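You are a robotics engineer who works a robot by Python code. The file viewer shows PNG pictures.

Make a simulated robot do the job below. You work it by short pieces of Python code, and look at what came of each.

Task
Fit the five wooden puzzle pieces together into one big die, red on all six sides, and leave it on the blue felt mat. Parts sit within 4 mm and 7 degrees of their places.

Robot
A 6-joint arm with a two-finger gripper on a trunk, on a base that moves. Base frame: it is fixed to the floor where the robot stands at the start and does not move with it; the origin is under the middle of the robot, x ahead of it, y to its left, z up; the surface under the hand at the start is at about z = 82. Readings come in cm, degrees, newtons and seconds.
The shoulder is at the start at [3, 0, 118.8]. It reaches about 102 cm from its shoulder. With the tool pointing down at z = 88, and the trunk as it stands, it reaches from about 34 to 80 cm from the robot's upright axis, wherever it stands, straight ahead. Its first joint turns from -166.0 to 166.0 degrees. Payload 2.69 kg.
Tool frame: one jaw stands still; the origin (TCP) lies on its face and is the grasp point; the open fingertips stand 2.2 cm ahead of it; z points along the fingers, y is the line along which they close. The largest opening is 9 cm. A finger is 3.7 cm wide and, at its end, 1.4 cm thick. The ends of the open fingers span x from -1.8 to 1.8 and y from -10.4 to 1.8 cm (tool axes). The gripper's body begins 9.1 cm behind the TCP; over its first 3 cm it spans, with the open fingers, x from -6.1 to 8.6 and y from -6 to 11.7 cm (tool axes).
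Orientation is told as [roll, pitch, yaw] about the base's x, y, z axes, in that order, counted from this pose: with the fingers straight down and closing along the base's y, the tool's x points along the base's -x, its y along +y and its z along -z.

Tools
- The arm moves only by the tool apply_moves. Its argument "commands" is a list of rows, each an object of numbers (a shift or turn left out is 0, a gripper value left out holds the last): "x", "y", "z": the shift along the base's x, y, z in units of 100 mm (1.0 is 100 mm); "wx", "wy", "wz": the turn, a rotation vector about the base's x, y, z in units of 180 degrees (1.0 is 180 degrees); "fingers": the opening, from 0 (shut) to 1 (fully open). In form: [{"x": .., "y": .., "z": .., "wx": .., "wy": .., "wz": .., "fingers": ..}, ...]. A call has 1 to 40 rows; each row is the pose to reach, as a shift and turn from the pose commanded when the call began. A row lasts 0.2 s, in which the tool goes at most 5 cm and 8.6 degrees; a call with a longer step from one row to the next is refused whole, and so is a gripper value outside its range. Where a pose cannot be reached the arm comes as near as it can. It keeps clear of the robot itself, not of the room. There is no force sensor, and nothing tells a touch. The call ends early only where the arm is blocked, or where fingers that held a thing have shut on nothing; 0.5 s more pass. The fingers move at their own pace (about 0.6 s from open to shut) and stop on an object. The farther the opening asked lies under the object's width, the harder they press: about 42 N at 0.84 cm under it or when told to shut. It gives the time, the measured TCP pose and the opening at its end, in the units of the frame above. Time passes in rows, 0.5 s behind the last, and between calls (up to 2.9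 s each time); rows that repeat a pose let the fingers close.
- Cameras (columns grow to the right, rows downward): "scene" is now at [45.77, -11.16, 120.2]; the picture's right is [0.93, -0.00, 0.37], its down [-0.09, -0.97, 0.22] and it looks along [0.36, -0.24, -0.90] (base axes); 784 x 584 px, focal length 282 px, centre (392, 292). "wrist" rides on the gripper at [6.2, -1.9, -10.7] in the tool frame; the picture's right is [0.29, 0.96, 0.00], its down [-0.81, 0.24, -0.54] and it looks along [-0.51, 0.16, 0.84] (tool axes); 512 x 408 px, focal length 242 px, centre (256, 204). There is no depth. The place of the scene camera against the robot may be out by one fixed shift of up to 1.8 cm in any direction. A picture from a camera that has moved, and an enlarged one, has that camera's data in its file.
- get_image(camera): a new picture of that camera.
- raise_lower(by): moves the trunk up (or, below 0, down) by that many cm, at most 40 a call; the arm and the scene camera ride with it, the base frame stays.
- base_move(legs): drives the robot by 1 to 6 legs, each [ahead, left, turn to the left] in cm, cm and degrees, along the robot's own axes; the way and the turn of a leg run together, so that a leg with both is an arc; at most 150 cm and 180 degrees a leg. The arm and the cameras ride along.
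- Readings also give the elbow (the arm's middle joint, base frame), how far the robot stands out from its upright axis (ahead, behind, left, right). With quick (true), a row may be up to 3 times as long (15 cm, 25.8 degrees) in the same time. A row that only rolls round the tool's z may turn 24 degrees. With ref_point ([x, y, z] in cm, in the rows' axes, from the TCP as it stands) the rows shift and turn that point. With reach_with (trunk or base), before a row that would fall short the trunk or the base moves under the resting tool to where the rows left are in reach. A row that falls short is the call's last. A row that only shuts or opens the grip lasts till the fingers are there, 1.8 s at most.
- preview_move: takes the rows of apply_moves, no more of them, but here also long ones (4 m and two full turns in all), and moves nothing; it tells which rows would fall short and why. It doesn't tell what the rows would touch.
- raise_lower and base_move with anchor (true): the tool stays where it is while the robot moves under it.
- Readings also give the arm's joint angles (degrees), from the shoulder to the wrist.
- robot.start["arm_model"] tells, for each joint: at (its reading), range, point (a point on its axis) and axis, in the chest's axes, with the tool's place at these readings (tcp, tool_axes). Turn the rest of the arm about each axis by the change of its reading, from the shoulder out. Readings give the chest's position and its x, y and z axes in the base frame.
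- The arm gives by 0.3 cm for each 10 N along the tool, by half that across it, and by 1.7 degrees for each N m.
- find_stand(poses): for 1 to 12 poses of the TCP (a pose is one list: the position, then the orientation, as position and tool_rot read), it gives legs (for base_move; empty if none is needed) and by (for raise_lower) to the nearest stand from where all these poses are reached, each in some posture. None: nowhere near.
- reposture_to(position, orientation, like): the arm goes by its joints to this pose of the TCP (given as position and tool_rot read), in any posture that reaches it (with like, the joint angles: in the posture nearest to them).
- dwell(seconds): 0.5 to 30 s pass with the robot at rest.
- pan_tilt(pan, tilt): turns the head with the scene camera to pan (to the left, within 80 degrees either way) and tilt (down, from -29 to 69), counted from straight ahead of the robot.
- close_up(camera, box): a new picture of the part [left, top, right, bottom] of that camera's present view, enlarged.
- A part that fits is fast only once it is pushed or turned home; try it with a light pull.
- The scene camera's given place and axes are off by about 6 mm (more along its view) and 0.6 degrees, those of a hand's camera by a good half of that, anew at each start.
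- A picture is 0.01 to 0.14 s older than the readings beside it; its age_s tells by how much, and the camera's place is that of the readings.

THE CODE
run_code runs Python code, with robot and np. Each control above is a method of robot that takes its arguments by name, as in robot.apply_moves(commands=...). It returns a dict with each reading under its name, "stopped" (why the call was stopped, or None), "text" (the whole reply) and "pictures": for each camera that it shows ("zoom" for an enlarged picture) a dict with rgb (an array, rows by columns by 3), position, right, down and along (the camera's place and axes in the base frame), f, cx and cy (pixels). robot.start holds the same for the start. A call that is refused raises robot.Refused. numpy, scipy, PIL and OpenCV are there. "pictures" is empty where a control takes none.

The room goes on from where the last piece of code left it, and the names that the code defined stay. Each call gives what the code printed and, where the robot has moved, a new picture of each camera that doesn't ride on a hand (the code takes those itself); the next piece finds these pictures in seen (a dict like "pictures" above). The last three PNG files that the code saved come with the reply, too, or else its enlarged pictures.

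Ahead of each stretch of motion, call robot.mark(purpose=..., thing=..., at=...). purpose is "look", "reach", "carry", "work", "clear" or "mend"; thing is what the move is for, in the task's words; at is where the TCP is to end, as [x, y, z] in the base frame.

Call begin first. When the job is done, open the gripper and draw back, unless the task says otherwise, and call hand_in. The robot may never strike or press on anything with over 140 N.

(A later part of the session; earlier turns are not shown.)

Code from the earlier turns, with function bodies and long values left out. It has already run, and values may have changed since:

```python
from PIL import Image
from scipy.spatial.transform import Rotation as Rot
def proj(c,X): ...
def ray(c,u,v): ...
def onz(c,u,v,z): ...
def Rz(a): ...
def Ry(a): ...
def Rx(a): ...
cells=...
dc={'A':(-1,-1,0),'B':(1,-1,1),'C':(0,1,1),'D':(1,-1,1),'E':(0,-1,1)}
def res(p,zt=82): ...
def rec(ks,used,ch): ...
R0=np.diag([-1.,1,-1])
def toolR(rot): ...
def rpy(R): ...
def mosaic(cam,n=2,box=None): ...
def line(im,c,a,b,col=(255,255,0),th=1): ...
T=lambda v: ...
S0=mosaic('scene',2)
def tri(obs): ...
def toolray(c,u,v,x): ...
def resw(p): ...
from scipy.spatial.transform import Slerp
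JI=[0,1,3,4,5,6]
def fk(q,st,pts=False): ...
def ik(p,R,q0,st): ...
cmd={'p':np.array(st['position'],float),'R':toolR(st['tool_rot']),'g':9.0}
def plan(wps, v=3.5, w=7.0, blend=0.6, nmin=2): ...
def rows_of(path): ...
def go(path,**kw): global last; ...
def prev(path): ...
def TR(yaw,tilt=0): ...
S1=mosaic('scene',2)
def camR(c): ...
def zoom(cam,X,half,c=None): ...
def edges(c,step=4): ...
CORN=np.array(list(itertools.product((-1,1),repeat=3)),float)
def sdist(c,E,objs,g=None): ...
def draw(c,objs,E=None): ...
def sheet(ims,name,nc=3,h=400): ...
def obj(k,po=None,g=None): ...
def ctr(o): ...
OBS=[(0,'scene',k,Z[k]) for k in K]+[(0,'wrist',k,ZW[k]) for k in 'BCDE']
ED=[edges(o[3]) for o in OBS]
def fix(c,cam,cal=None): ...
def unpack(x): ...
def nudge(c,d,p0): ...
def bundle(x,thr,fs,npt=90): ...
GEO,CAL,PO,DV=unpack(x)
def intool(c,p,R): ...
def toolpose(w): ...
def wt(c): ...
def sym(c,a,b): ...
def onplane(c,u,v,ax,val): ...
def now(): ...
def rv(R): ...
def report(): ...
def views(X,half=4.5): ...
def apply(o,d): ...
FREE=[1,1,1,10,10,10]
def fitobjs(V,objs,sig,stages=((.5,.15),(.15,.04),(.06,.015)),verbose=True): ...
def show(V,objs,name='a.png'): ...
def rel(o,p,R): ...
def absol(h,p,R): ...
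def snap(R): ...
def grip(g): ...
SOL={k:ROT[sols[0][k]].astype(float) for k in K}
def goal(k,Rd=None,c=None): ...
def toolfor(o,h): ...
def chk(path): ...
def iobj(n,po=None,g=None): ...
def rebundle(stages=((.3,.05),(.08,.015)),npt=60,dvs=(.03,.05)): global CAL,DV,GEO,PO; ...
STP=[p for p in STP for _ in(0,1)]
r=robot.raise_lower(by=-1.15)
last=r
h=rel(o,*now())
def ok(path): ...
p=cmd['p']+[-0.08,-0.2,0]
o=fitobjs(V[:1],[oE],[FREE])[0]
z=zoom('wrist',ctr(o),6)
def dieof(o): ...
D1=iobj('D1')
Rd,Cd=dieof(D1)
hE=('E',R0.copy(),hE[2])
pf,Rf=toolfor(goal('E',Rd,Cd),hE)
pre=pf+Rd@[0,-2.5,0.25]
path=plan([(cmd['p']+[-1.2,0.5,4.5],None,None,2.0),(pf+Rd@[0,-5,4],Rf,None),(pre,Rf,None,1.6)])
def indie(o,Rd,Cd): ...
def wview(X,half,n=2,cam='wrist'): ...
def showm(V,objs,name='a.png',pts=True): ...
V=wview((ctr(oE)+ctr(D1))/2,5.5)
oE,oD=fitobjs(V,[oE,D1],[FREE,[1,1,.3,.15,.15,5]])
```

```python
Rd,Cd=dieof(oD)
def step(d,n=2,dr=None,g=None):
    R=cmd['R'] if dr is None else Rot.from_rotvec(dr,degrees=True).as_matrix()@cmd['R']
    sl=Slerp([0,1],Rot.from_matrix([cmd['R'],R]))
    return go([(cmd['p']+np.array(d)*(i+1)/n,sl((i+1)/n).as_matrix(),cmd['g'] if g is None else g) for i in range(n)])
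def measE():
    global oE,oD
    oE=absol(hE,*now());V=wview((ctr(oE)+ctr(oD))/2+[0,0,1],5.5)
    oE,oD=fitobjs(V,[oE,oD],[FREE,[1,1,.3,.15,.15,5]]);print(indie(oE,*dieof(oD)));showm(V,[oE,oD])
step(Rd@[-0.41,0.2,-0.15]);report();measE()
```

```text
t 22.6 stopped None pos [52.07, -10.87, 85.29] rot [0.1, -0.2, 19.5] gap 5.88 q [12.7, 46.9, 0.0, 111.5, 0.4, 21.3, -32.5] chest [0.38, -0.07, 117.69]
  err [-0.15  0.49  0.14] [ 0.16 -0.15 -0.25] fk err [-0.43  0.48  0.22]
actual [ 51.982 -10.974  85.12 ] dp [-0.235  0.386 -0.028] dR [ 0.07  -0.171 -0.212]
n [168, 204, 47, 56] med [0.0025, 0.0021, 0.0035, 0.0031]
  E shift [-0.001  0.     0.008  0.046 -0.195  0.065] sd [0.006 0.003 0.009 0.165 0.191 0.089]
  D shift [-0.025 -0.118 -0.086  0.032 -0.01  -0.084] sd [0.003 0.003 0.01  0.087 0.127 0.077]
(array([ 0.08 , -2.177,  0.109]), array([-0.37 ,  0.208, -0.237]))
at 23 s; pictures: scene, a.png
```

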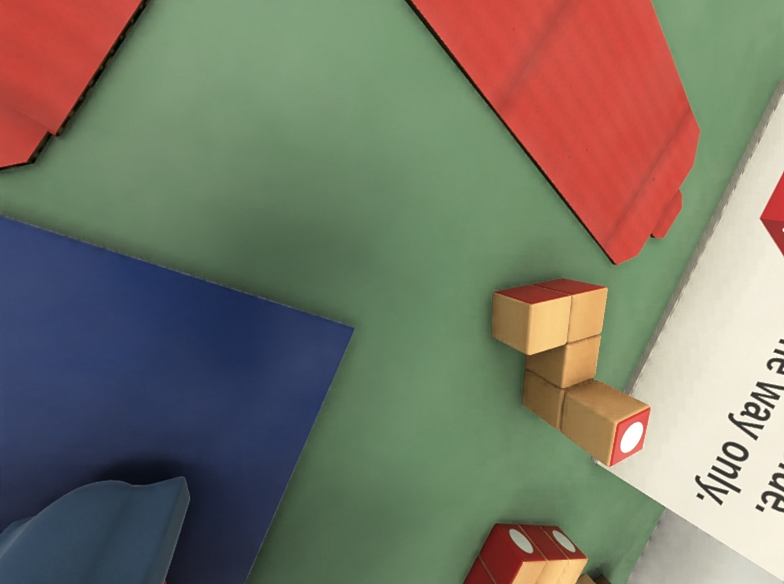

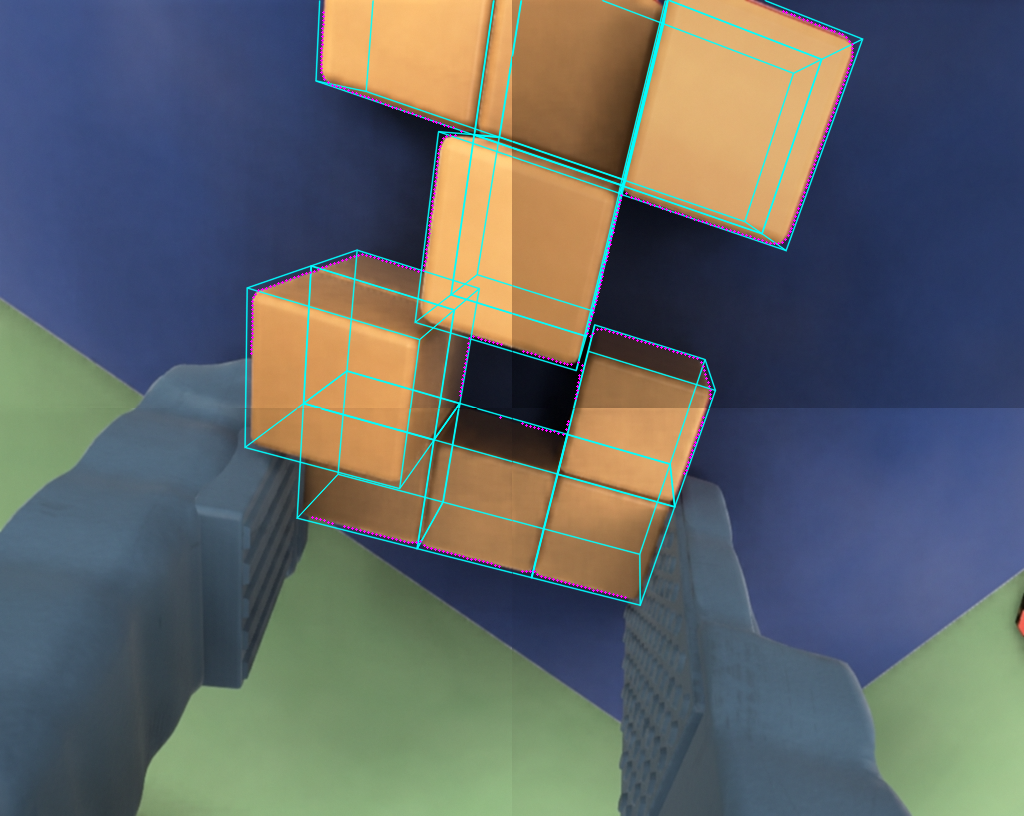

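```python
p=cmd['p'];R=cmd['R'];g=cmd['g']
go([(p+Rd@d,R,g) for d in([-0.08,0.05,0.01],[-0.08,0.2,0.02],[-0.08,0.45,0.02],[-0.08,0.75,0.02])]);measE()
```

```text
t 23.6 stopped None pos [51.11, -11.34, 85.42] rot [0.1, -0.2, 19.5] gap 5.88 q [13.4, 46.3, 0.0, 112.8, 0.4, 20.5, -33.3] chest [0.36, -0.08, 117.69]
  err [-0.43  0.35  0.25] [ 0.16 -0.15 -0.25] fk err [-0.52  0.35  0.33]
n [174, 211, 48, 48] med [0.0021, 0.0019, 0.0019, 0.0031]
  E shift [-0.002  0.     0.007  0.082 -0.219  0.083] sd [0.006 0.004 0.009 0.211 0.192 0.093]
  D shift [-0.06  -0.012 -0.04   0.057  0.014 -0.801] sd [0.002 0.003 0.011 0.1   0.115 0.082]
(array([ 0.025, -1.288,  0.232]), array([-0.428,  0.287,  0.562]))
at 24 s; pictures: scene, a.png
```

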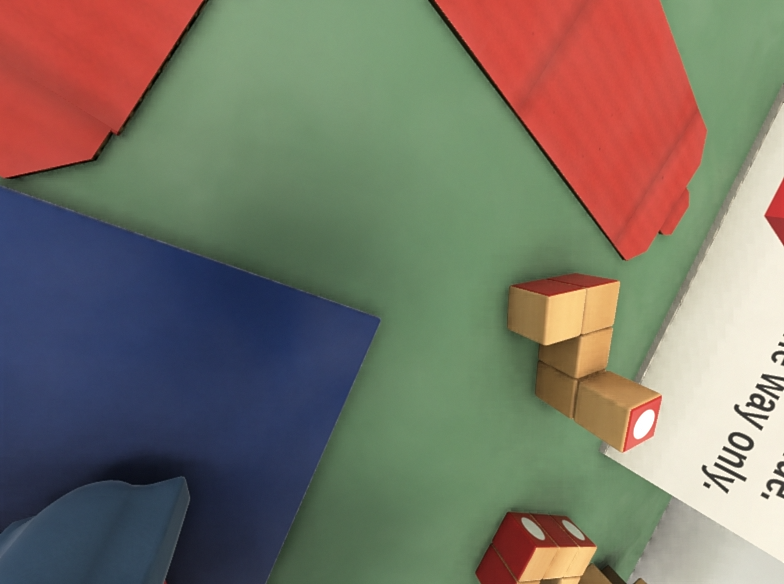

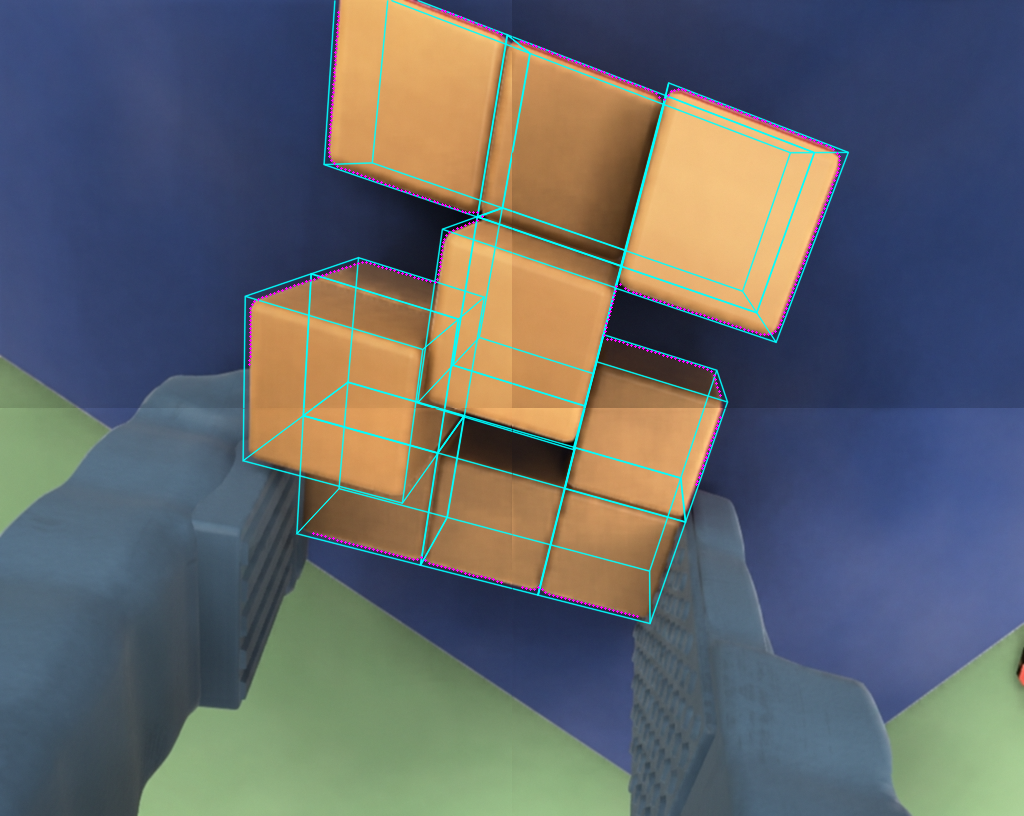

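```python
p=cmd['p'];R=cmd['R'];g=cmd['g']
go([(p+Rd@d,R,g) for d in([0,0.3,-0.03],[0,0.75,-0.07],[0,1.2,-0.1],[0,1.45,-0.12],[0,1.45,-0.23])]);measE()
```

```text
t 24.8 stopped None pos [49.88, -12.06, 85.12] rot [-0.2, -0.1, 19.4] gap 5.88 q [14.4, 45.9, 0.0, 114.8, 0.1, 18.9, -34.0] chest [0.36, -0.07, 117.69]
  err [-0.3   0.12  0.18] [-0.15 -0.16 -0.35] fk err [-0.45  0.25  0.33]
n [115, 103, 48, 42] med [0.0014, 0.0016, 0.0015, 0.002]
  E shift [ 0.002 -0.     0.004  0.012 -0.315 -0.009] sd [0.009 0.005 0.019 0.454 0.236 0.227]
  D shift [-0.12  -0.185 -0.03  -0.044  0.062 -0.206] sd [0.004 0.003 0.015 0.142 0.12  0.082]
(array([-0.012,  0.005,  0.015]), array([-0.486,  0.398,  0.618]))
at 25 s; pictures: scene, a.png
```

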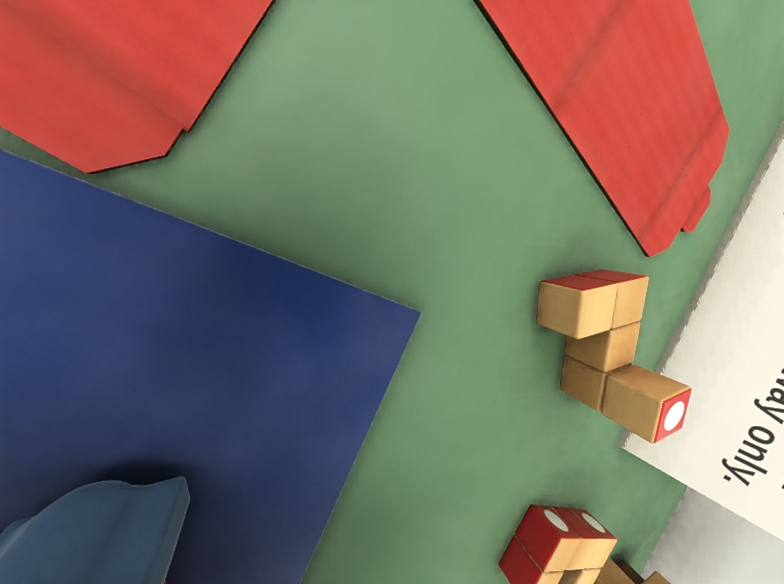

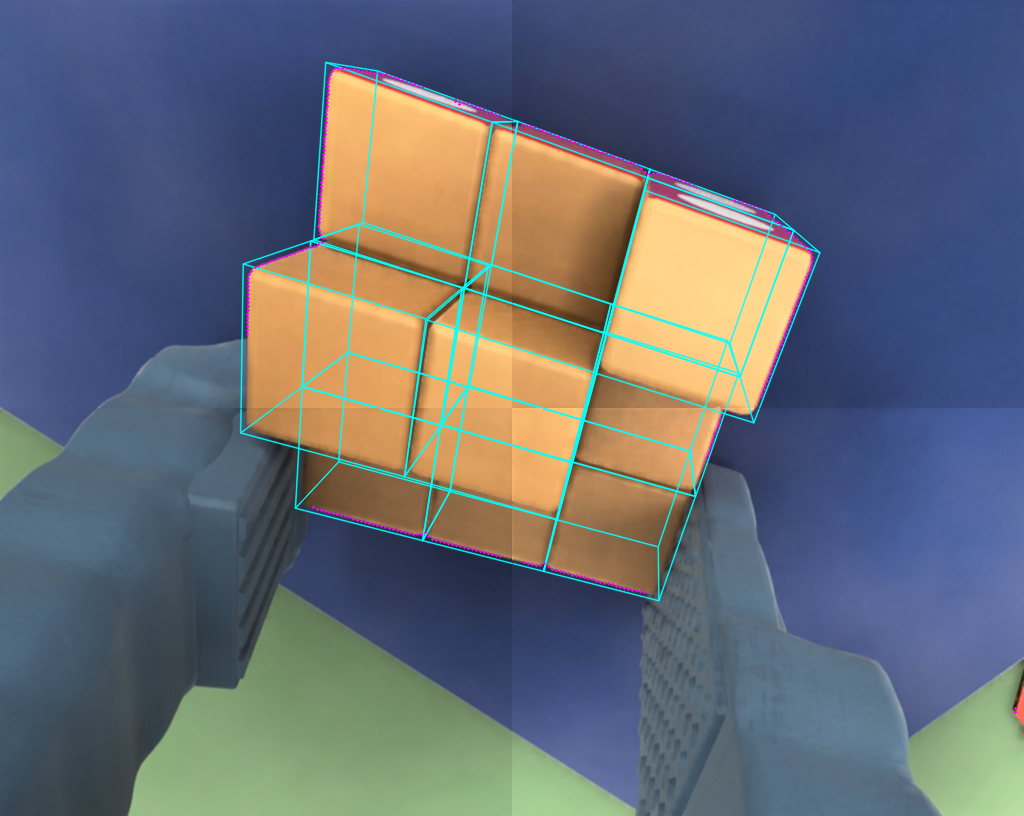

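```python
cmd['p']=cmd['p']+[-0.15,0.2,0.03]
def jpath(path):
    q=last['joint angles'];Q=[]
    for p,R,g in path:q,e=ik(p,R,q,last);Q.append(q[JI])
    Q=np.array(Q);print('max step',np.abs(np.diff(np.vstack([np.array(last['joint angles'])[JI],Q]),axis=0)).max(0).round(0),'end',Q[-1].round(0),'min pitch',Q[:,4].min().round(0));return Q
oC=obj('C');RC=TR(PO['C'][2],-45)
gC=oC[2]+oC[1]@[1,3,1]-1.48*RC[:,2]
pre=gC-2.5*RC[:,2]+0.6*RC[:,1]+[0,0,1.0]
robot.mark(purpose='clear',thing='second puzzle piece',at=(cmd['p']+[0,0,6]).tolist())
grip(7.3);measE()
ty=cmd['R'][:,1];tx=cmd['R'][:,0]
path=plan([(cmd['p']+0.4*ty-0.3*tx+[0,0,0.4],None,None,1.2),(cmd['p']+0.5*ty-3*tx+[0,0,6.5],None,None),(pre-3*RC[:,2]+[0,0,2.5],RC,5.6),(pre,RC,5.6,2.0)],w=7.5,blend=.4)
jpath(path);ok(path+[(gC,RC,5.6)]);print(gC)
robot.mark(purpose='reach',thing='third puzzle piece (stepped, far one)',at=gC.tolist())
go(path);report()
V=wview(ctr(oC),4.5);o=fitobjs(V,[oC],[FREE])[0];showm(V,[o])
Image.fromarray(robot.get_image(camera='wrist')['pictures']['wrist']['rgb']).save('b.png')
```

```text
t 25.4 stopped None pos [49.79, -11.95, 84.87] rot [-0.1, 0.1, 19.7] gap 7.28 q [14.4, 46.1, 0.0, 114.8, -0.2, 18.9, -33.9] chest [0.37, -0.08, 117.69]
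  err [-0.24  0.03 -0.1 ] [-0.13  0.06 -0.05] fk err [-0.42  0.03  0.13]
n [128, 99, 85, 51] med [0.0024, 0.002, 0.0023, 0.0016]
  E shift [ 0.068 -0.015  0.141  0.309 -0.251 -0.063] sd [0.009 0.004 0.014 0.186 0.151 0.118]
  D shift [ 0.095 -0.012  0.113 -0.056 -0.025  0.16 ] sd [0.004 0.003 0.014 0.14  0.105 0.079]
(array([-0.015,  0.007,  0.008]), array([-0.385,  0.084,  0.666]))
max step [ 2.  4.  6. 13.  4. 15.] end [  26.   66.   74.   76.   37. -118.] min pitch 20.0
15 3.38 6.27 every row is in reach
[ 78.714 -19.913  85.11 ]
t 28.7 stopped None pos [76.89, -20.32, 87.8] rot [0.0, -44.9, 29.9] gap 5.78 q [25.8, 65.0, 0.0, 75.2, 76.0, 36.9, -118.8] chest [0.34, -0.11, 117.87]
  err [ 0.01 -0.05 -0.08] [-0.05  0.09  0.11] fk err [-0.33  0.14  0.38]
actual [ 76.904 -20.349  87.831] dp [ 0.022 -0.079 -0.047] dR [-0.051  0.097 -0.037]
n [111, 103, 0, 107] med [0.0019, 0.0016, 0.0063]
  C shift [ 0.003 -0.138 -0.017  0.485 -0.613  0.071] sd [0.01  0.006 0.008 0.248 0.425 0.217]
at 29 s; pictures: scene, a.png, b.png
```

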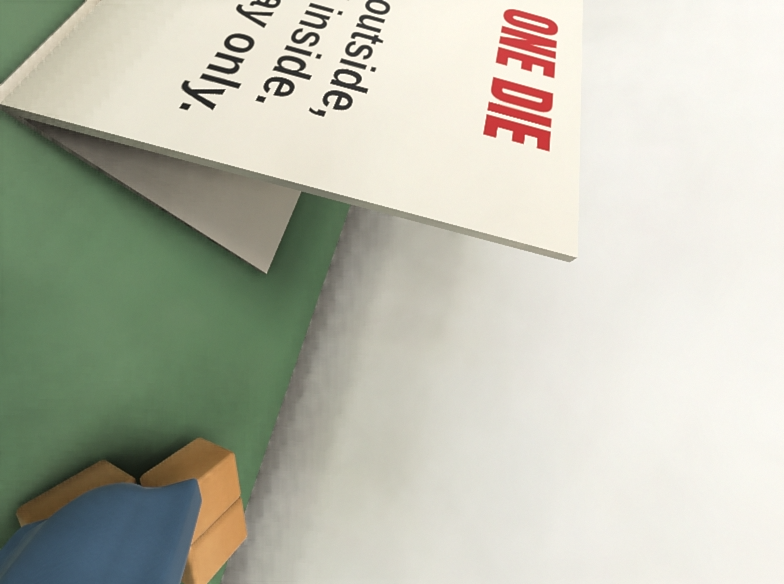

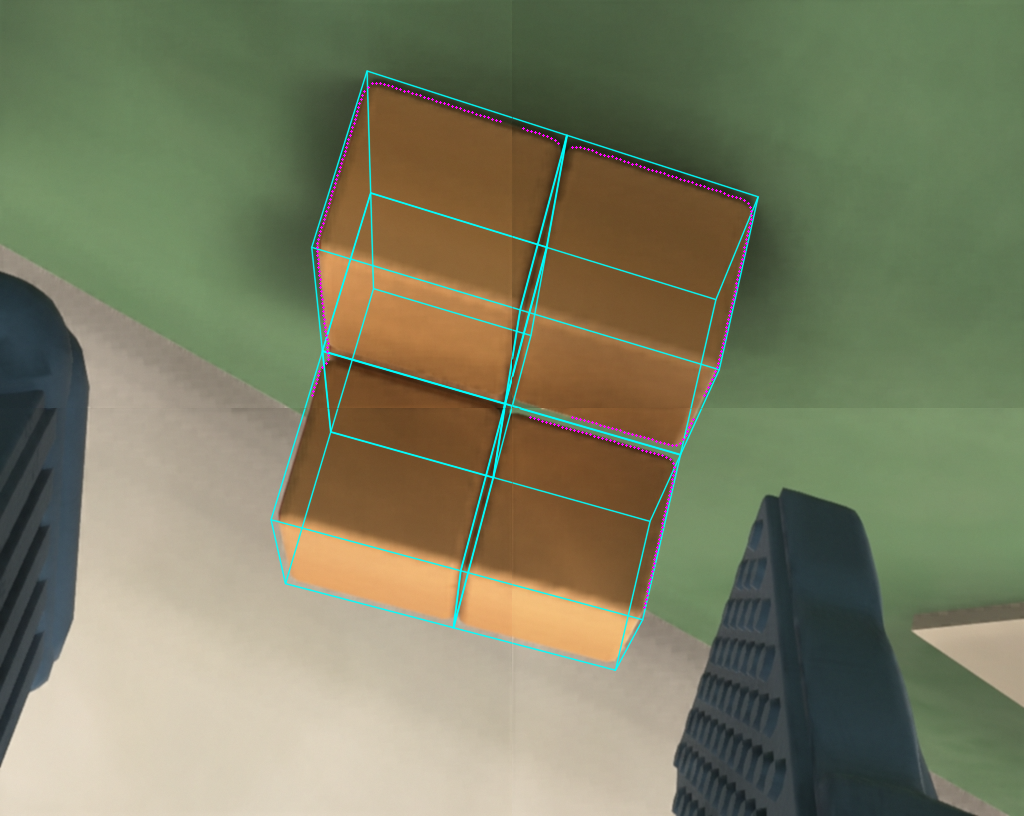

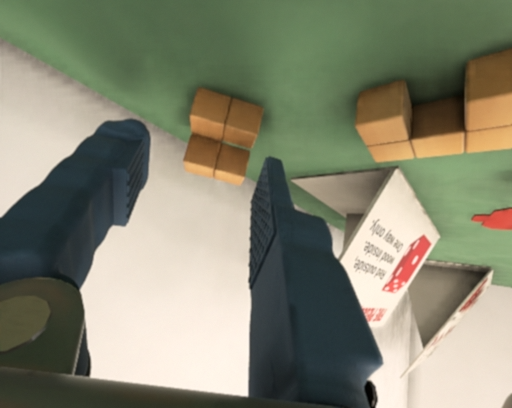

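```python
def addobs(items):
    n=len(STP);p=now()[0];STP.extend([p,p])
    for cam,k,z in items:
        if z is None:z=zoom(cam,ctr(iobj(k)),4.6)
        OBS.append((n+(cam=='scene'),cam,k,z));ED.append(edges(z))
addobs([('wrist','C',None),('wrist','B',None),('scene','C',None)])
rebundle(stages=((.3,.1),(.2,.05),(.08,.015)),dvs=(.06,.08))
Sx=robot.get_image(camera='scene')['pictures']['scene'];Wx=robot.get_image(camera='wrist')['pictures']['wrist']
print('sign top',tri([(fix(Sx,'scene'),577,258),(fix(S0,'scene'),1164,421)]))
print('sign foot',tri([(fix(S1,'scene'),1097,511),(fix(S0,'scene'),934,417),(fix(Wx,'wrist'),399,167)]))
print('sign foot far',tri([(fix(S1,'scene'),1469,109),(fix(S0,'scene'),986,57)]))
oC=obj('C');o=fitobjs(V,[oC],[[1,1,.3,.15,.15,5]])[0];h=rel(o,*now());print(h[2]+h[1]@[1,3,1])
show([('wrist',Wx,None),('scene',Sx,None)],[oC])
```

```text
[(1, 's', 'A', 0.003), (1, 's', 'B', 0.004), (1, 's', 'C', 0.002), (1, 's', 'D', 0.005), (1, 's', 'E', 0.002), (0, 'w', 'B', 0.008), (0, 'w', 'C', 0.004), (0, 'w', 'D', 0.005), (0, 'w', 'E', 0.006), (3, 's', 'A', 0.003), (3, 's', 'B', 0.002), (3, 's', 'C', 0.003), (3, 's', 'D', 0.002), (3, 's', 'E', 0.002), (2, 'w', 'B', 0.005), (2, 'w', 'C', 0.003), (2, 'w', 'D', 0.005), (5, 's', 'B', 0.003), (5, 's', 'C', 0.005), (4, 'w', 'D', 0.003), (6, 'w', 'D1', 0.005), (7, 's', 'D1', 0.002), (8, 'w', 'E', 0.003), (9, 's', 'E', 0.002), (9, 's', 'C', 0.004), (10, 'w', 'C', 0.006), (10, 'w', 'B', 0.003), (11, 's', 'C', 0.002)]
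{'p': 2.0, 'h': np.float64(1.0011289121442084), 'r': np.float64(0.17052523576091086), 'zt': np.float64(81.97556789093267), 'zm': np.float64(82.2777608621908)}
{'wrist': array([-0.128, -0.059,  0.073, -0.133,  0.159,  0.12 ,  0.   ,  0.   ,  0.   ]), 'scene': array([-0.413,  0.333, -0.2  , -0.066,  0.128, -0.025,  0.973, -0.66 , -0.072])}
{'A': array([65.156, -2.072, 23.233]), 'B': array([ 68.539, -14.917,  -9.174]), 'C': array([ 80.237, -22.524,  29.738]), 'D': array([ 60.804, -31.501,  42.72 ]), 'E': array([ 73.138, -31.363,   5.906]), 'D1': array([ 47.359, -18.008, 109.686])}
[[-0.02   0.027 -0.011  0.028  0.039  0.036]
 [-0.015 -0.001  0.001 -0.029 -0.014 -0.01 ]
 [ 0.004 -0.025 -0.028 -0.014 -0.046  0.021]
 [ 0.019  0.007  0.003 -0.01  -0.037 -0.003]
 [-0.026 -0.012 -0.024  0.023  0.013 -0.044]
 [ 0.027  0.012 -0.001  0.023  0.031  0.007]
 [ 0.017  0.015 -0.005  0.011  0.043 -0.01 ]
 [-0.017 -0.016  0.005 -0.009 -0.002  0.01 ]
 [ 0.054 -0.073  0.064 -0.016 -0.006  0.003]
 [-0.019 -0.002  0.012  0.02   0.017  0.004]
 [-0.032  0.07   0.004 -0.012  0.01  -0.014]
 [ 0.009 -0.003 -0.02   0.004  0.003 -0.005]]
sd [0.095 0.002 0.007 0.086 0.071 0.068 0.075 0.06  0.069 0.071 0.064 0.071 0.082 0.055 0.058 0.078 0.06  0.06  0.12 ]
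sign top (array([ 80.612, -10.757,  95.965]), [np.float64(0.0), np.float64(0.0)])
sign foot (array([ 74.052, -10.1  ,  82.122]), [np.float64(0.06), np.float64(0.05), np.float64(0.03)])
sign foot far (array([76.562, 13.863, 82.133]), [np.float64(0.0), np.float64(0.0)])
n [111, 103, 0, 107] med [0.0018, 0.0015, 0.0056]
  C shift [ 0.044 -0.065 -0.01   0.089 -0.02  -0.03 ] sd [0.01  0.006 0.007 0.119 0.138 0.163]
[ 0.726 -0.621  4.728]
at 29 s; pictures: a.png
```

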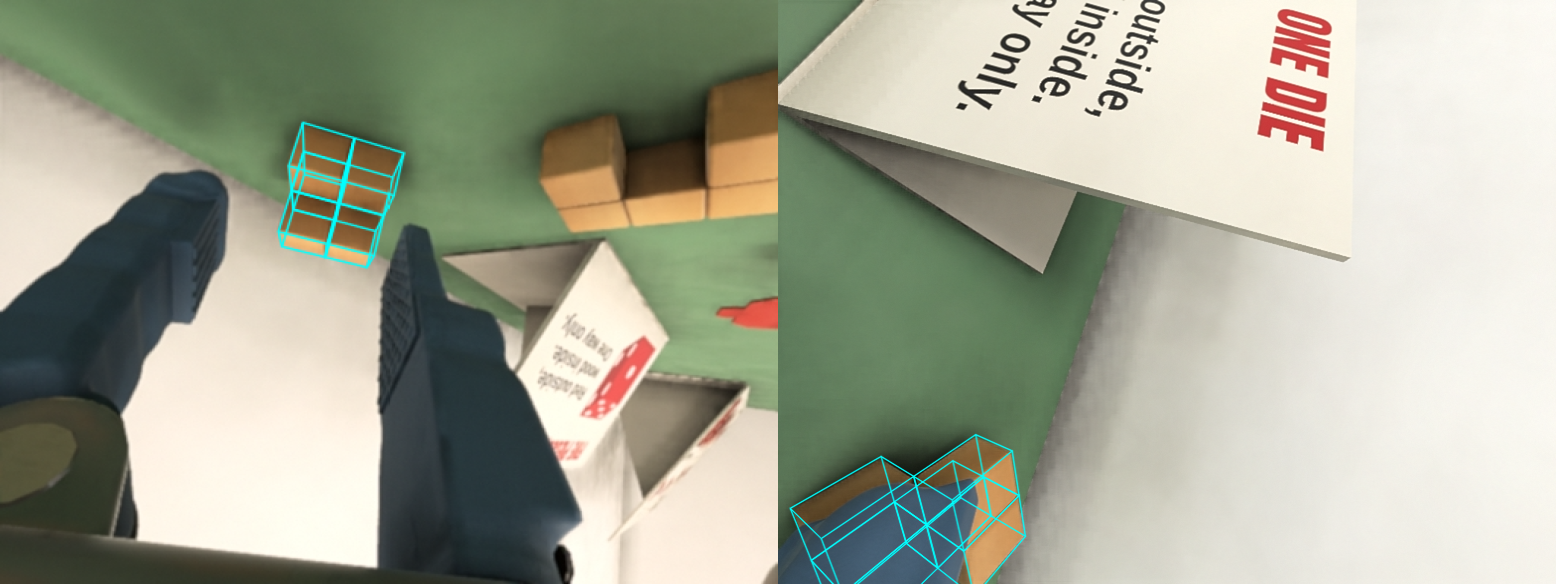

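```python
R=cmd['R'];p=cmd['p']+R@[0.726,-0.52,3.25]
path=plan([(p+R@[-0.2,0.35,-1.2],None,None),(p,None,None)],v=1.5)
go(ok(path));report()
V=wview(ctr(oC),4.5);o=fitobjs(V,[oC],[[1,1,.3,.15,.15,5]])[0];h=rel(o,*now());c=h[2]+h[1]@[1,3,1];print(c)
assert abs(c[0])<.35 and abs(c[2]-1.48)<.35
grip(3.3);report()
V=wview(ctr(oC),4.5);V2=wview(ctr(oC),4,1,'scene');o=fitobjs(V,[o],[FREE])[0];hC=rel(o,*now());print(hC[2]+hC[1]@[1,3,1],rv(o[1]@oC[1].T));showm(V,[o])
```

```text
4 1.24 0.0 every row is in reach
t 29.8 stopped None pos [78.66, -19.92, 85.2] rot [0.0, -44.8, 29.9] gap 5.78 q [24.8, 69.6, 0.0, 69.4, 75.0, 36.6, -116.6] chest [0.37, -0.11, 117.87]
  err [-0.03 -0.08  0.13] [-0.1   0.17  0.11] fk err [-0.26  0.12  0.63]
actual [ 78.63  -19.8    85.119] dp [-0.059  0.035  0.053] dR [-0.036  0.123  0.134]
n [94, 79, 0, 73] med [0.0024, 0.0016, 0.0174]
  C shift [-0.054  0.062 -0.07   0.052 -0.038  0.081] sd [0.013 0.007 0.008 0.125 0.138 0.243]
[ 0.128 -0.085  1.581]
t 30.5 stopped None pos [78.72, -19.96, 85.18] rot [0.1, -45.3, 29.8] gap 3.87 q [24.9, 69.8, 0.0, 69.3, 75.7, 36.9, -117.2] chest [0.36, -0.11, 117.87]
  err [ 0.03 -0.12  0.11] [ 0.21 -0.23  0.08] fk err [-0.23  0.1   0.59]
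actual [ 78.744 -19.826  85.14 ] dp [0.055 0.009 0.074] dR [ 0.215 -0.17   0.076]
n [64, 63, 0, 72] med [0.0018, 0.0016, 0.009]
  C shift [ 0.021  0.042  0.043  0.561 -0.553  0.315] sd [0.014 0.01  0.008 0.272 0.399 0.428]
[0.159 0.019 1.52 ] [ 0.613 -0.592  0.396]
at 30 s; pictures: scene, a.png
```

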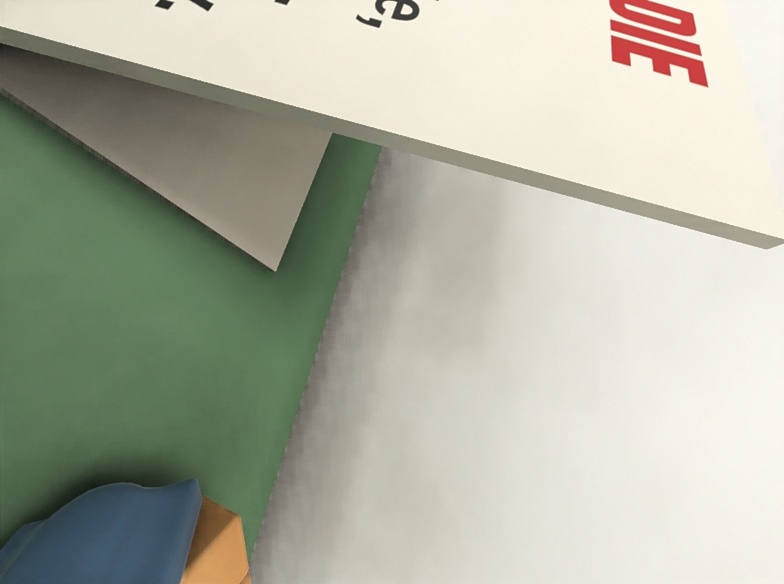

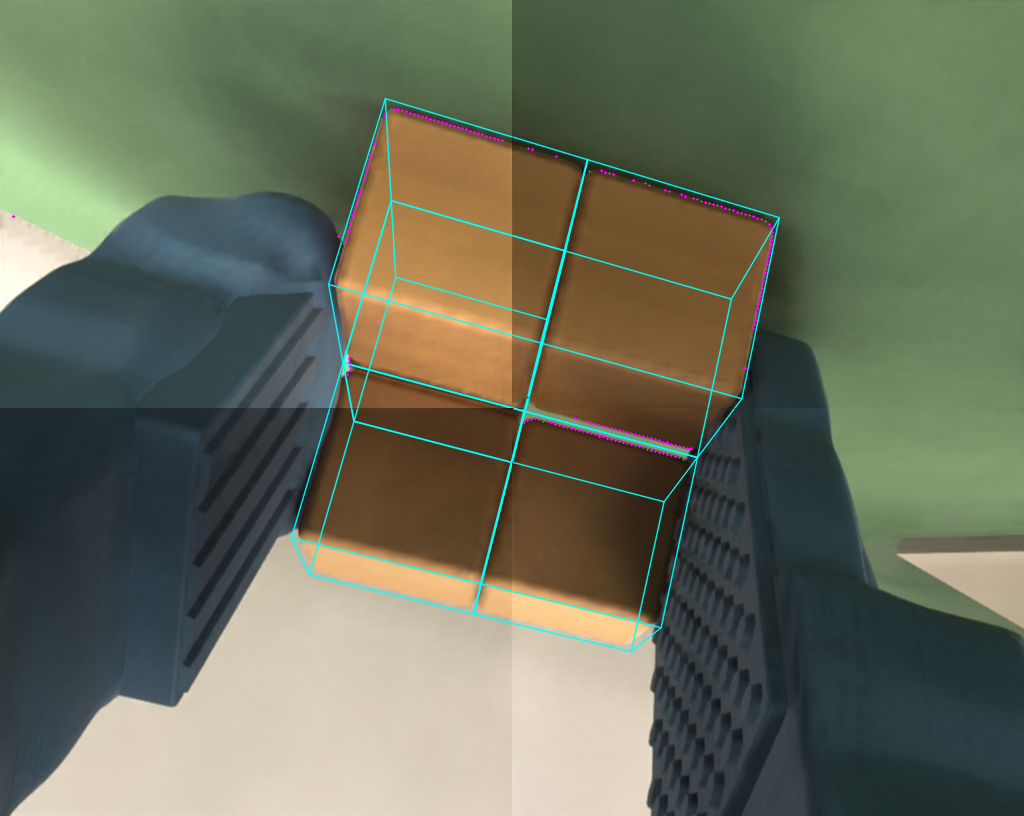

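```python
def placed(k,R,cxy,z0):
    c=np.array(cells[k]);m=(c.min(0)+c.max(0))*1.0
    t=np.r_[cxy,0]-R@m;t[2]=z0+1.0-((c*2.0)@R.T)[:,2].min();return (k,R,t)
def lowest(o):return min((((np.array(ce)*2.0+CORN)@o[1].T)+o[2])[:,2].min() for ce in cells[o[0]])
o=fitobjs(V,[oC],[[1,1,.3,.2,.2,5]])[0];hC=rel(o,*now())
tC=placed('C',Rz(35)@Ry(90),[57,-32.5],GEO['zt'])
p,R=toolfor(tC,hC);print(p,rpy(R))
path=plan([(cmd['p']+[-1.5,-1.2,4.5],None,None,2.0),(p+[0,0,4.0],R,None),(p+[0,0,.45],R,None,1.6)],w=7.8,blend=.4)
jpath(path);ok(path)
robot.mark(purpose='carry',thing='third puzzle piece, first quarter turn, set down beside the mat',at=p.tolist())
go(path);report()
o=absol(hC,*now());V=wview(ctr(o),4.5);o=fitobjs(V,[o],[FREE])[0];print('low',lowest(o)-GEO['zt'],rv(o[1]@tC[1].T),ctr(o)-ctr(tC));showm(V,[o])
```

```text
n [64, 63, 0, 72] med [0.002, 0.0022, 0.0153]
  C shift [-0.031  0.103 -0.035  0.127 -0.064  0.159] sd [0.014 0.009 0.008 0.157 0.179 0.283]
[ 56.843 -30.189  84.95 ] [-0.038 44.864 34.95 ]
max step [ 1.  2.  2. 15.  6. 13.] end [ 17.  75.  57. -34.  81. -36.] min pitch 35.0
18 1.9 7.66 every row is in reach
t 34.5 stopped None pos [56.68, -29.99, 85.33] rot [0.0, 44.9, 35.4] gap 3.87 q [16.8, 73.6, 0.0, 59.7, -34.3, 80.1, -35.5] chest [0.37, -0.08, 117.87]
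  err [-0.16  0.2  -0.07] [0.   0.04 0.42] fk err [-0.47  0.33  0.37]
actual [ 56.693 -29.953  85.228] dp [-0.151  0.236 -0.171] dR [-0.034  0.068  0.271]
n [67, 88, 58, 95] med [0.0011, 0.0006, 0.0013, 0.0048]
  C shift [-0.001  0.    -0.008  0.192 -0.081 -0.08 ] sd [0.005 0.005 0.014 0.21  0.18  0.14 ]
low 0.26418981670603614 [ 0.158 -0.013  0.191] [-0.141  0.236  0.272]
at 35 s; pictures: scene, a.png
```

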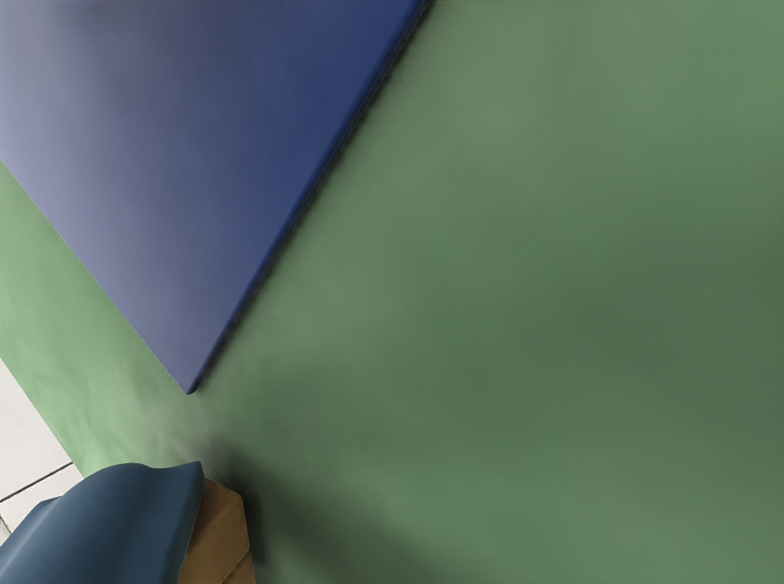

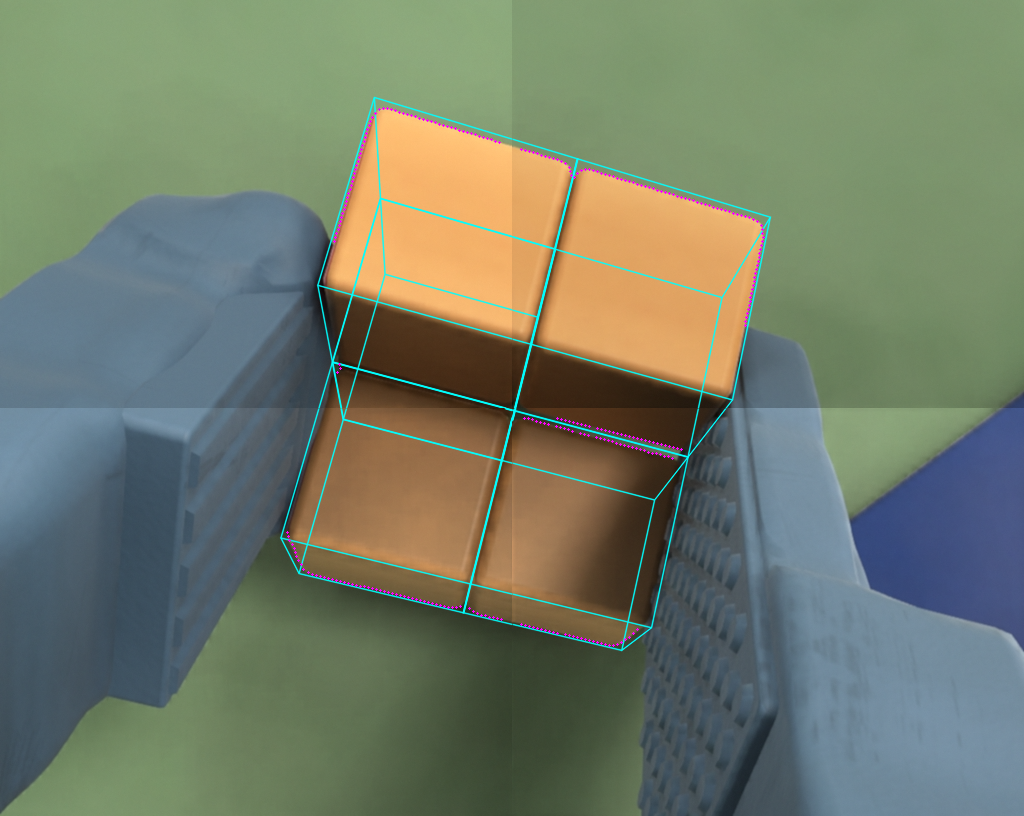

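```python
step([0,0,-0.22],1);grip(6.0)
V=wview(ctr(o),4.5);oC=fitobjs(V,[placed('C',Rz(35.2)@Ry(90),ctr(o)[:2],GEO['zt'])],[[1,1,.3,.2,.2,5]])[0]
yaw=np.degrees(np.arctan2(oC[1][1,1],oC[1][0,1]))-90
RC=TR(yaw,-45);gC=oC[2]+oC[1]@[0,3,0]-RC@[-0.35,0,1.0];ty=RC[:,1];print(yaw,gC)
path=plan([(cmd['p']+0.7*ty+[0,0,.6],None,None,1.2),(cmd['p']+0.8*ty+[0,0,3.2],TR(yaw,35),None,2),(gC+0.8*ty+[0,0,2.2],TR(yaw,-30),None),(gC+0.65*ty,RC,None,1.5)],w=7.8,blend=.4)
jpath(path);ok(path)
robot.mark(purpose='reach',thing='third puzzle piece, new grip for the second quarter turn',at=gC.tolist())
go(path);report()
V=wview(ctr(oC),4.5);o=fitobjs(V,[oC],[[1,1,.3,.2,.2,5]])[0];h=rel(o,*now());c=h[2]+h[1]@[0,3,0];print(c);showm(V,[o])
```

```text
t 35.1 stopped None pos [56.85, -30.26, 85.23] rot [0.2, 44.8, 35.3] gap 3.87 q [16.9, 73.9, 0.0, 59.3, -34.3, 80.1, -35.7] chest [0.38, -0.08, 117.87]
  err [ 0.01 -0.07  0.05] [0.17 0.04 0.18] fk err [-0.42  0.21  0.41]
t 35.6 stopped None pos [56.79, -30.09, 85.33] rot [0.2, 44.8, 35.4] gap 5.96 q [16.9, 73.9, 0.0, 59.2, -34.3, 80.2, -35.8] chest [0.37, -0.07, 117.87]
  err [-0.05  0.1   0.15] [0.17 0.04 0.28] fk err [-0.39  0.2   0.47]
n [107, 78, 90, 97] med [0.0012, 0.0016, 0.0017, 0.0065]
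  C shift [ 0.169 -0.194 -0.105  0.136 -0.138 -0.061] sd [0.004 0.004 0.011 0.137 0.123 0.104]
35.13877765206048 [ 54.276 -31.95   85.328]
max step [ 3.  6.  7. 16.  8. 18.] end [  48.   60.   97.   74.   47. -148.] min pitch 31.0
14 1.44 7.69 every row is in reach
t 39.0 stopped None pos [53.91, -31.31, 85.18] rot [0.3, -45.0, 34.8] gap 5.96 q [48.0, 58.9, 0.0, 98.2, 74.4, 46.9, -148.0] chest [0.2, -0.22, 117.62]
  err [ 0.01  0.11 -0.15] [ 0.17  0.12 -0.13] fk err [-0.4   0.19  0.09]
actual [ 53.812 -31.253  85.148] dp [-0.09   0.165 -0.18 ] dR [ 0.179  0.078 -0.102]
n [101, 54, 84, 71] med [0.0083, 0.0067, 0.0066, 0.0136]
  C shift [ 0.04   0.15   0.007 -0.014  0.111 -0.022] sd [0.01  0.007 0.004 0.109 0.163 0.185]
[-0.557 -0.737  0.935]
at 39 s; pictures: scene, a.png
```

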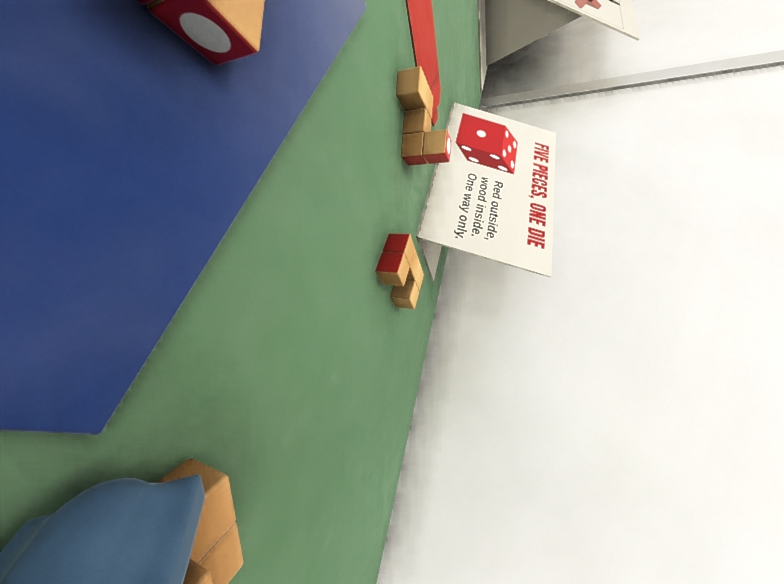

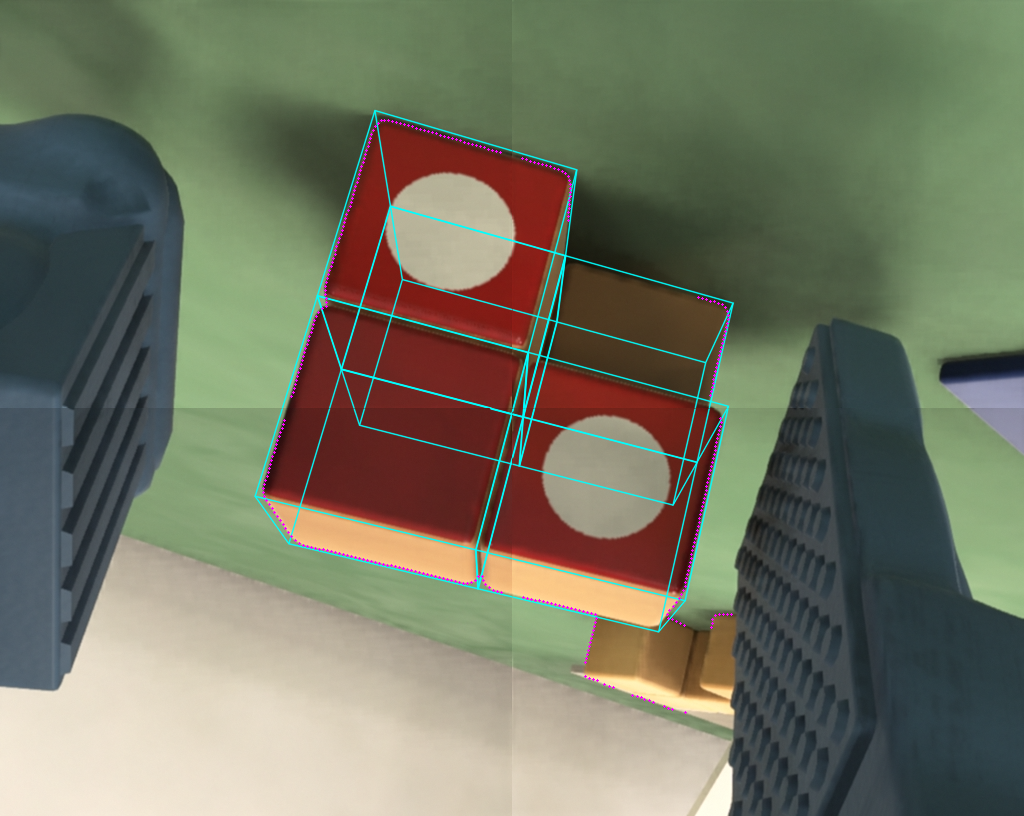

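```python
R=cmd['R'];p=cmd['p'];d=R@[-0.2,-0.66,-0.06]
go([(p+d*.6,R,5.5),(p+d,R,4.7),(p+d,R,3.3)]);report()
V=wview(ctr(o),4.5);o=fitobjs(V,[o],[[1,1,.3,.3,.3,5]])[0];hC=rel(o,*now());print(hC[2]+hC[1]@[0,3,0]);showm(V,[o])
oD=(oD[0],oD[1],np.r_[oD[2][:2],GEO['zm']+1]);oE=(oE[0],oE[1],np.r_[oE[2][:2],GEO['zm']+1])
def yawof(R):return np.degrees(np.arctan2(R[1,0],R[0,0]))
def meandie(os_):
    ds=[dieof(o) for o in os_];Rd=Rz(np.mean([yawof(d[0]) for d in ds]))
    return Rd,np.mean([ctr(o)-ctr(goal(o[0],Rd,np.zeros(3))) for o in os_],0)
Rd,Cd=meandie([oD,oE]);print(yawof(Rd),Cd)
pf,Rf=toolfor(goal('C',Rd,Cd),hC);print(pf,rpy(Rf))
```

```text
t 40.4 stopped None pos [54.3, -31.9, 85.51] rot [-0.2, -44.9, 35.3] gap 3.88 q [48.0, 59.1, 0.0, 97.0, 73.7, 47.0, -147.1] chest [0.21, -0.23, 117.62]
  err [-0.06  0.   -0.  ] [-0.17  0.    0.02] fk err [-0.4   0.11  0.07]
actual [ 54.177 -31.843  85.449] dp [-0.186  0.058 -0.063] dR [-0.145  0.027 -0.048]
n [39, 50, 59, 12] med [0.0046, 0.0083, 0.0019, 0.0052]
  C shift [-0.084 -0.012  0.211 -0.572 -0.064 -1.307] sd [0.015 0.011 0.006 0.173 0.208 0.25 ]
[-0.496  0.025  1.018]
109.32833709550121 [ 48.531 -15.691  85.282]
[ 48.564 -14.674  88.352] [ 1.811 44.911 20.291]
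at 40 s; pictures: scene, a.png
```

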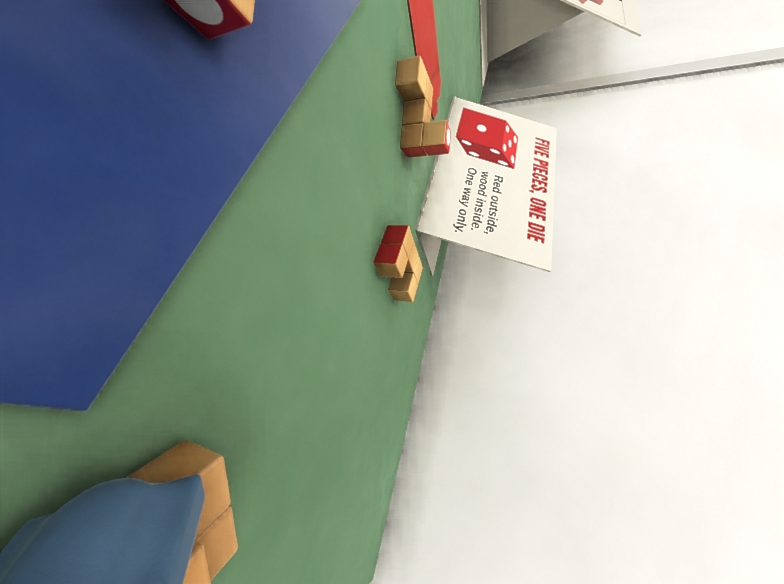

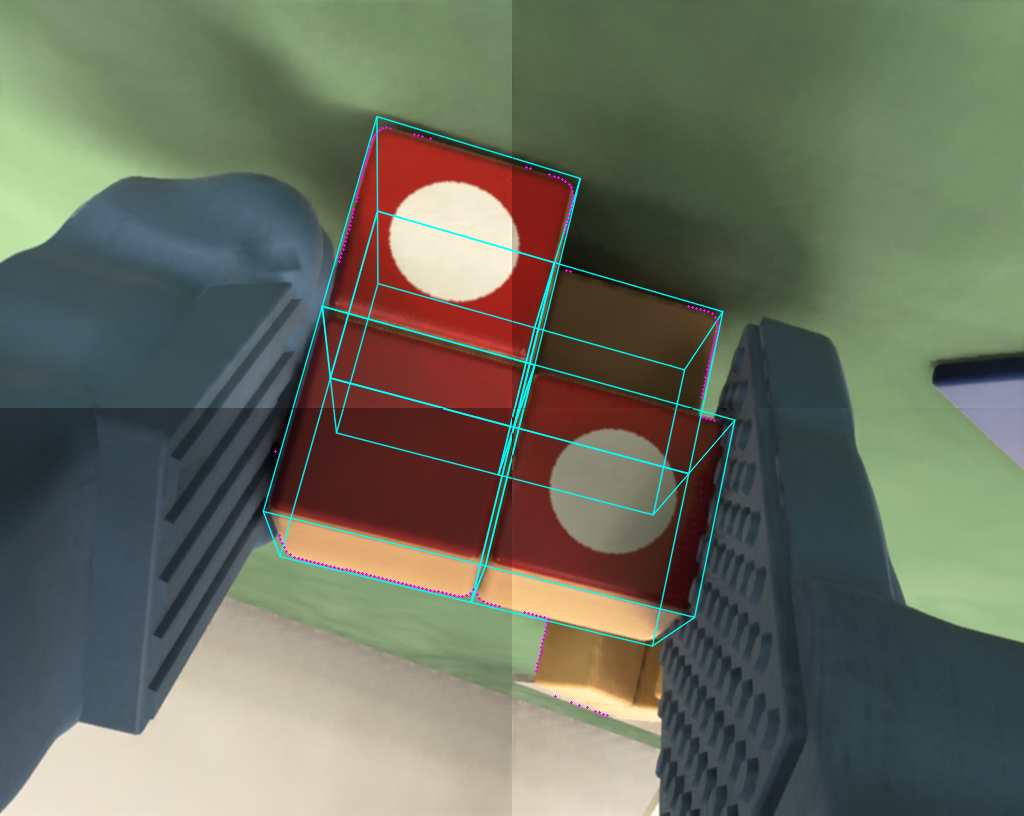

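```python
o=fitobjs(V,[o],[FREE])[0];hC=rel(o,*now())
pf,Rf=toolfor(goal('C',Rd,Cd),hC);print(pf,rpy(Rf))
path=plan([(cmd['p']+[0,0,5.0],None,None,2.0),(pf+Rd@[-1.2,1.0,3.6],Rf,None),(pf+Rd@[-0.7,0.7,1.0],Rf,None,1.4)],w=7.8,blend=.4)
jpath(path);ok(path)
robot.mark(purpose='carry',thing='third puzzle piece, red side up, into the die',at=pf.tolist())
go(path);report()
oC=absol(hC,*now());V=wview(Cd+[0,0,1],5.5)
BASE=[1,1,.3,.15,.15,3]
oC,oD,oE=fitobjs(V,[oC,oD,oE],[FREE,BASE,BASE]);print(indie(oC,*meandie([oD,oE])),indie(oE,*dieof(oD)));showm(V,[oC,oD,oE]);showm(V,[],'b.png',False)
```

```text
n [39, 50, 59, 12] med [0.004, 0.0051, 0.0008, 0.0019]
  C shift [-0.002 -0.001 -0.003 -0.328  0.258 -0.235] sd [0.015 0.012 0.006 0.203 0.268 0.257]
[ 48.561 -14.687  88.368] [ 2.128 44.508 20.386]
max step [ 4.  3.  3. 14.  8. 18.] end [ 10.  60.  85. -19.  77. -18.] min pitch 32.0
18 1.85 7.57 every row is in reach
t 44.6 stopped None pos [48.07, -15.5, 89.22] rot [2.2, 44.4, 20.5] gap 3.88 q [9.8, 59.2, 0.0, 86.1, -19.2, 76.4, -17.7] chest [0.38, -0.18, 117.54]
  err [-0.06  0.08 -0.15] [ 0.09 -0.08  0.06] fk err [-0.37  0.06 -0.03]
actual [ 48.046 -15.399  89.245] dp [-0.086  0.181 -0.122] dR [ 0.002 -0.074  0.062]
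n [90, 62, 104, 9] med [0.0025, 0.0008, 0.0017, 0.0015]
  C shift [ 0.001  0.021  0.03   0.859 -0.161 -0.241] sd [0.009 0.006 0.02  0.24  0.247 0.195]
  D shift [-0.011  0.092  0.001 -0.    -0.     0.04 ] sd [0.157 0.107 0.296 0.15  0.15  2.13 ]
  E shift [-0.07   0.089 -0.083 -0.03  -0.003 -0.259] sd [0.005 0.007 0.128 0.136 0.143 0.119]
(array([-0.586,  0.698,  0.948]), array([-0.507, -0.735, -0.07 ])) (array([-0.   ,  0.064, -0.084]), array([-0.378,  0.114,  0.367]))
at 45 s; pictures: scene, a.png, b.png
```

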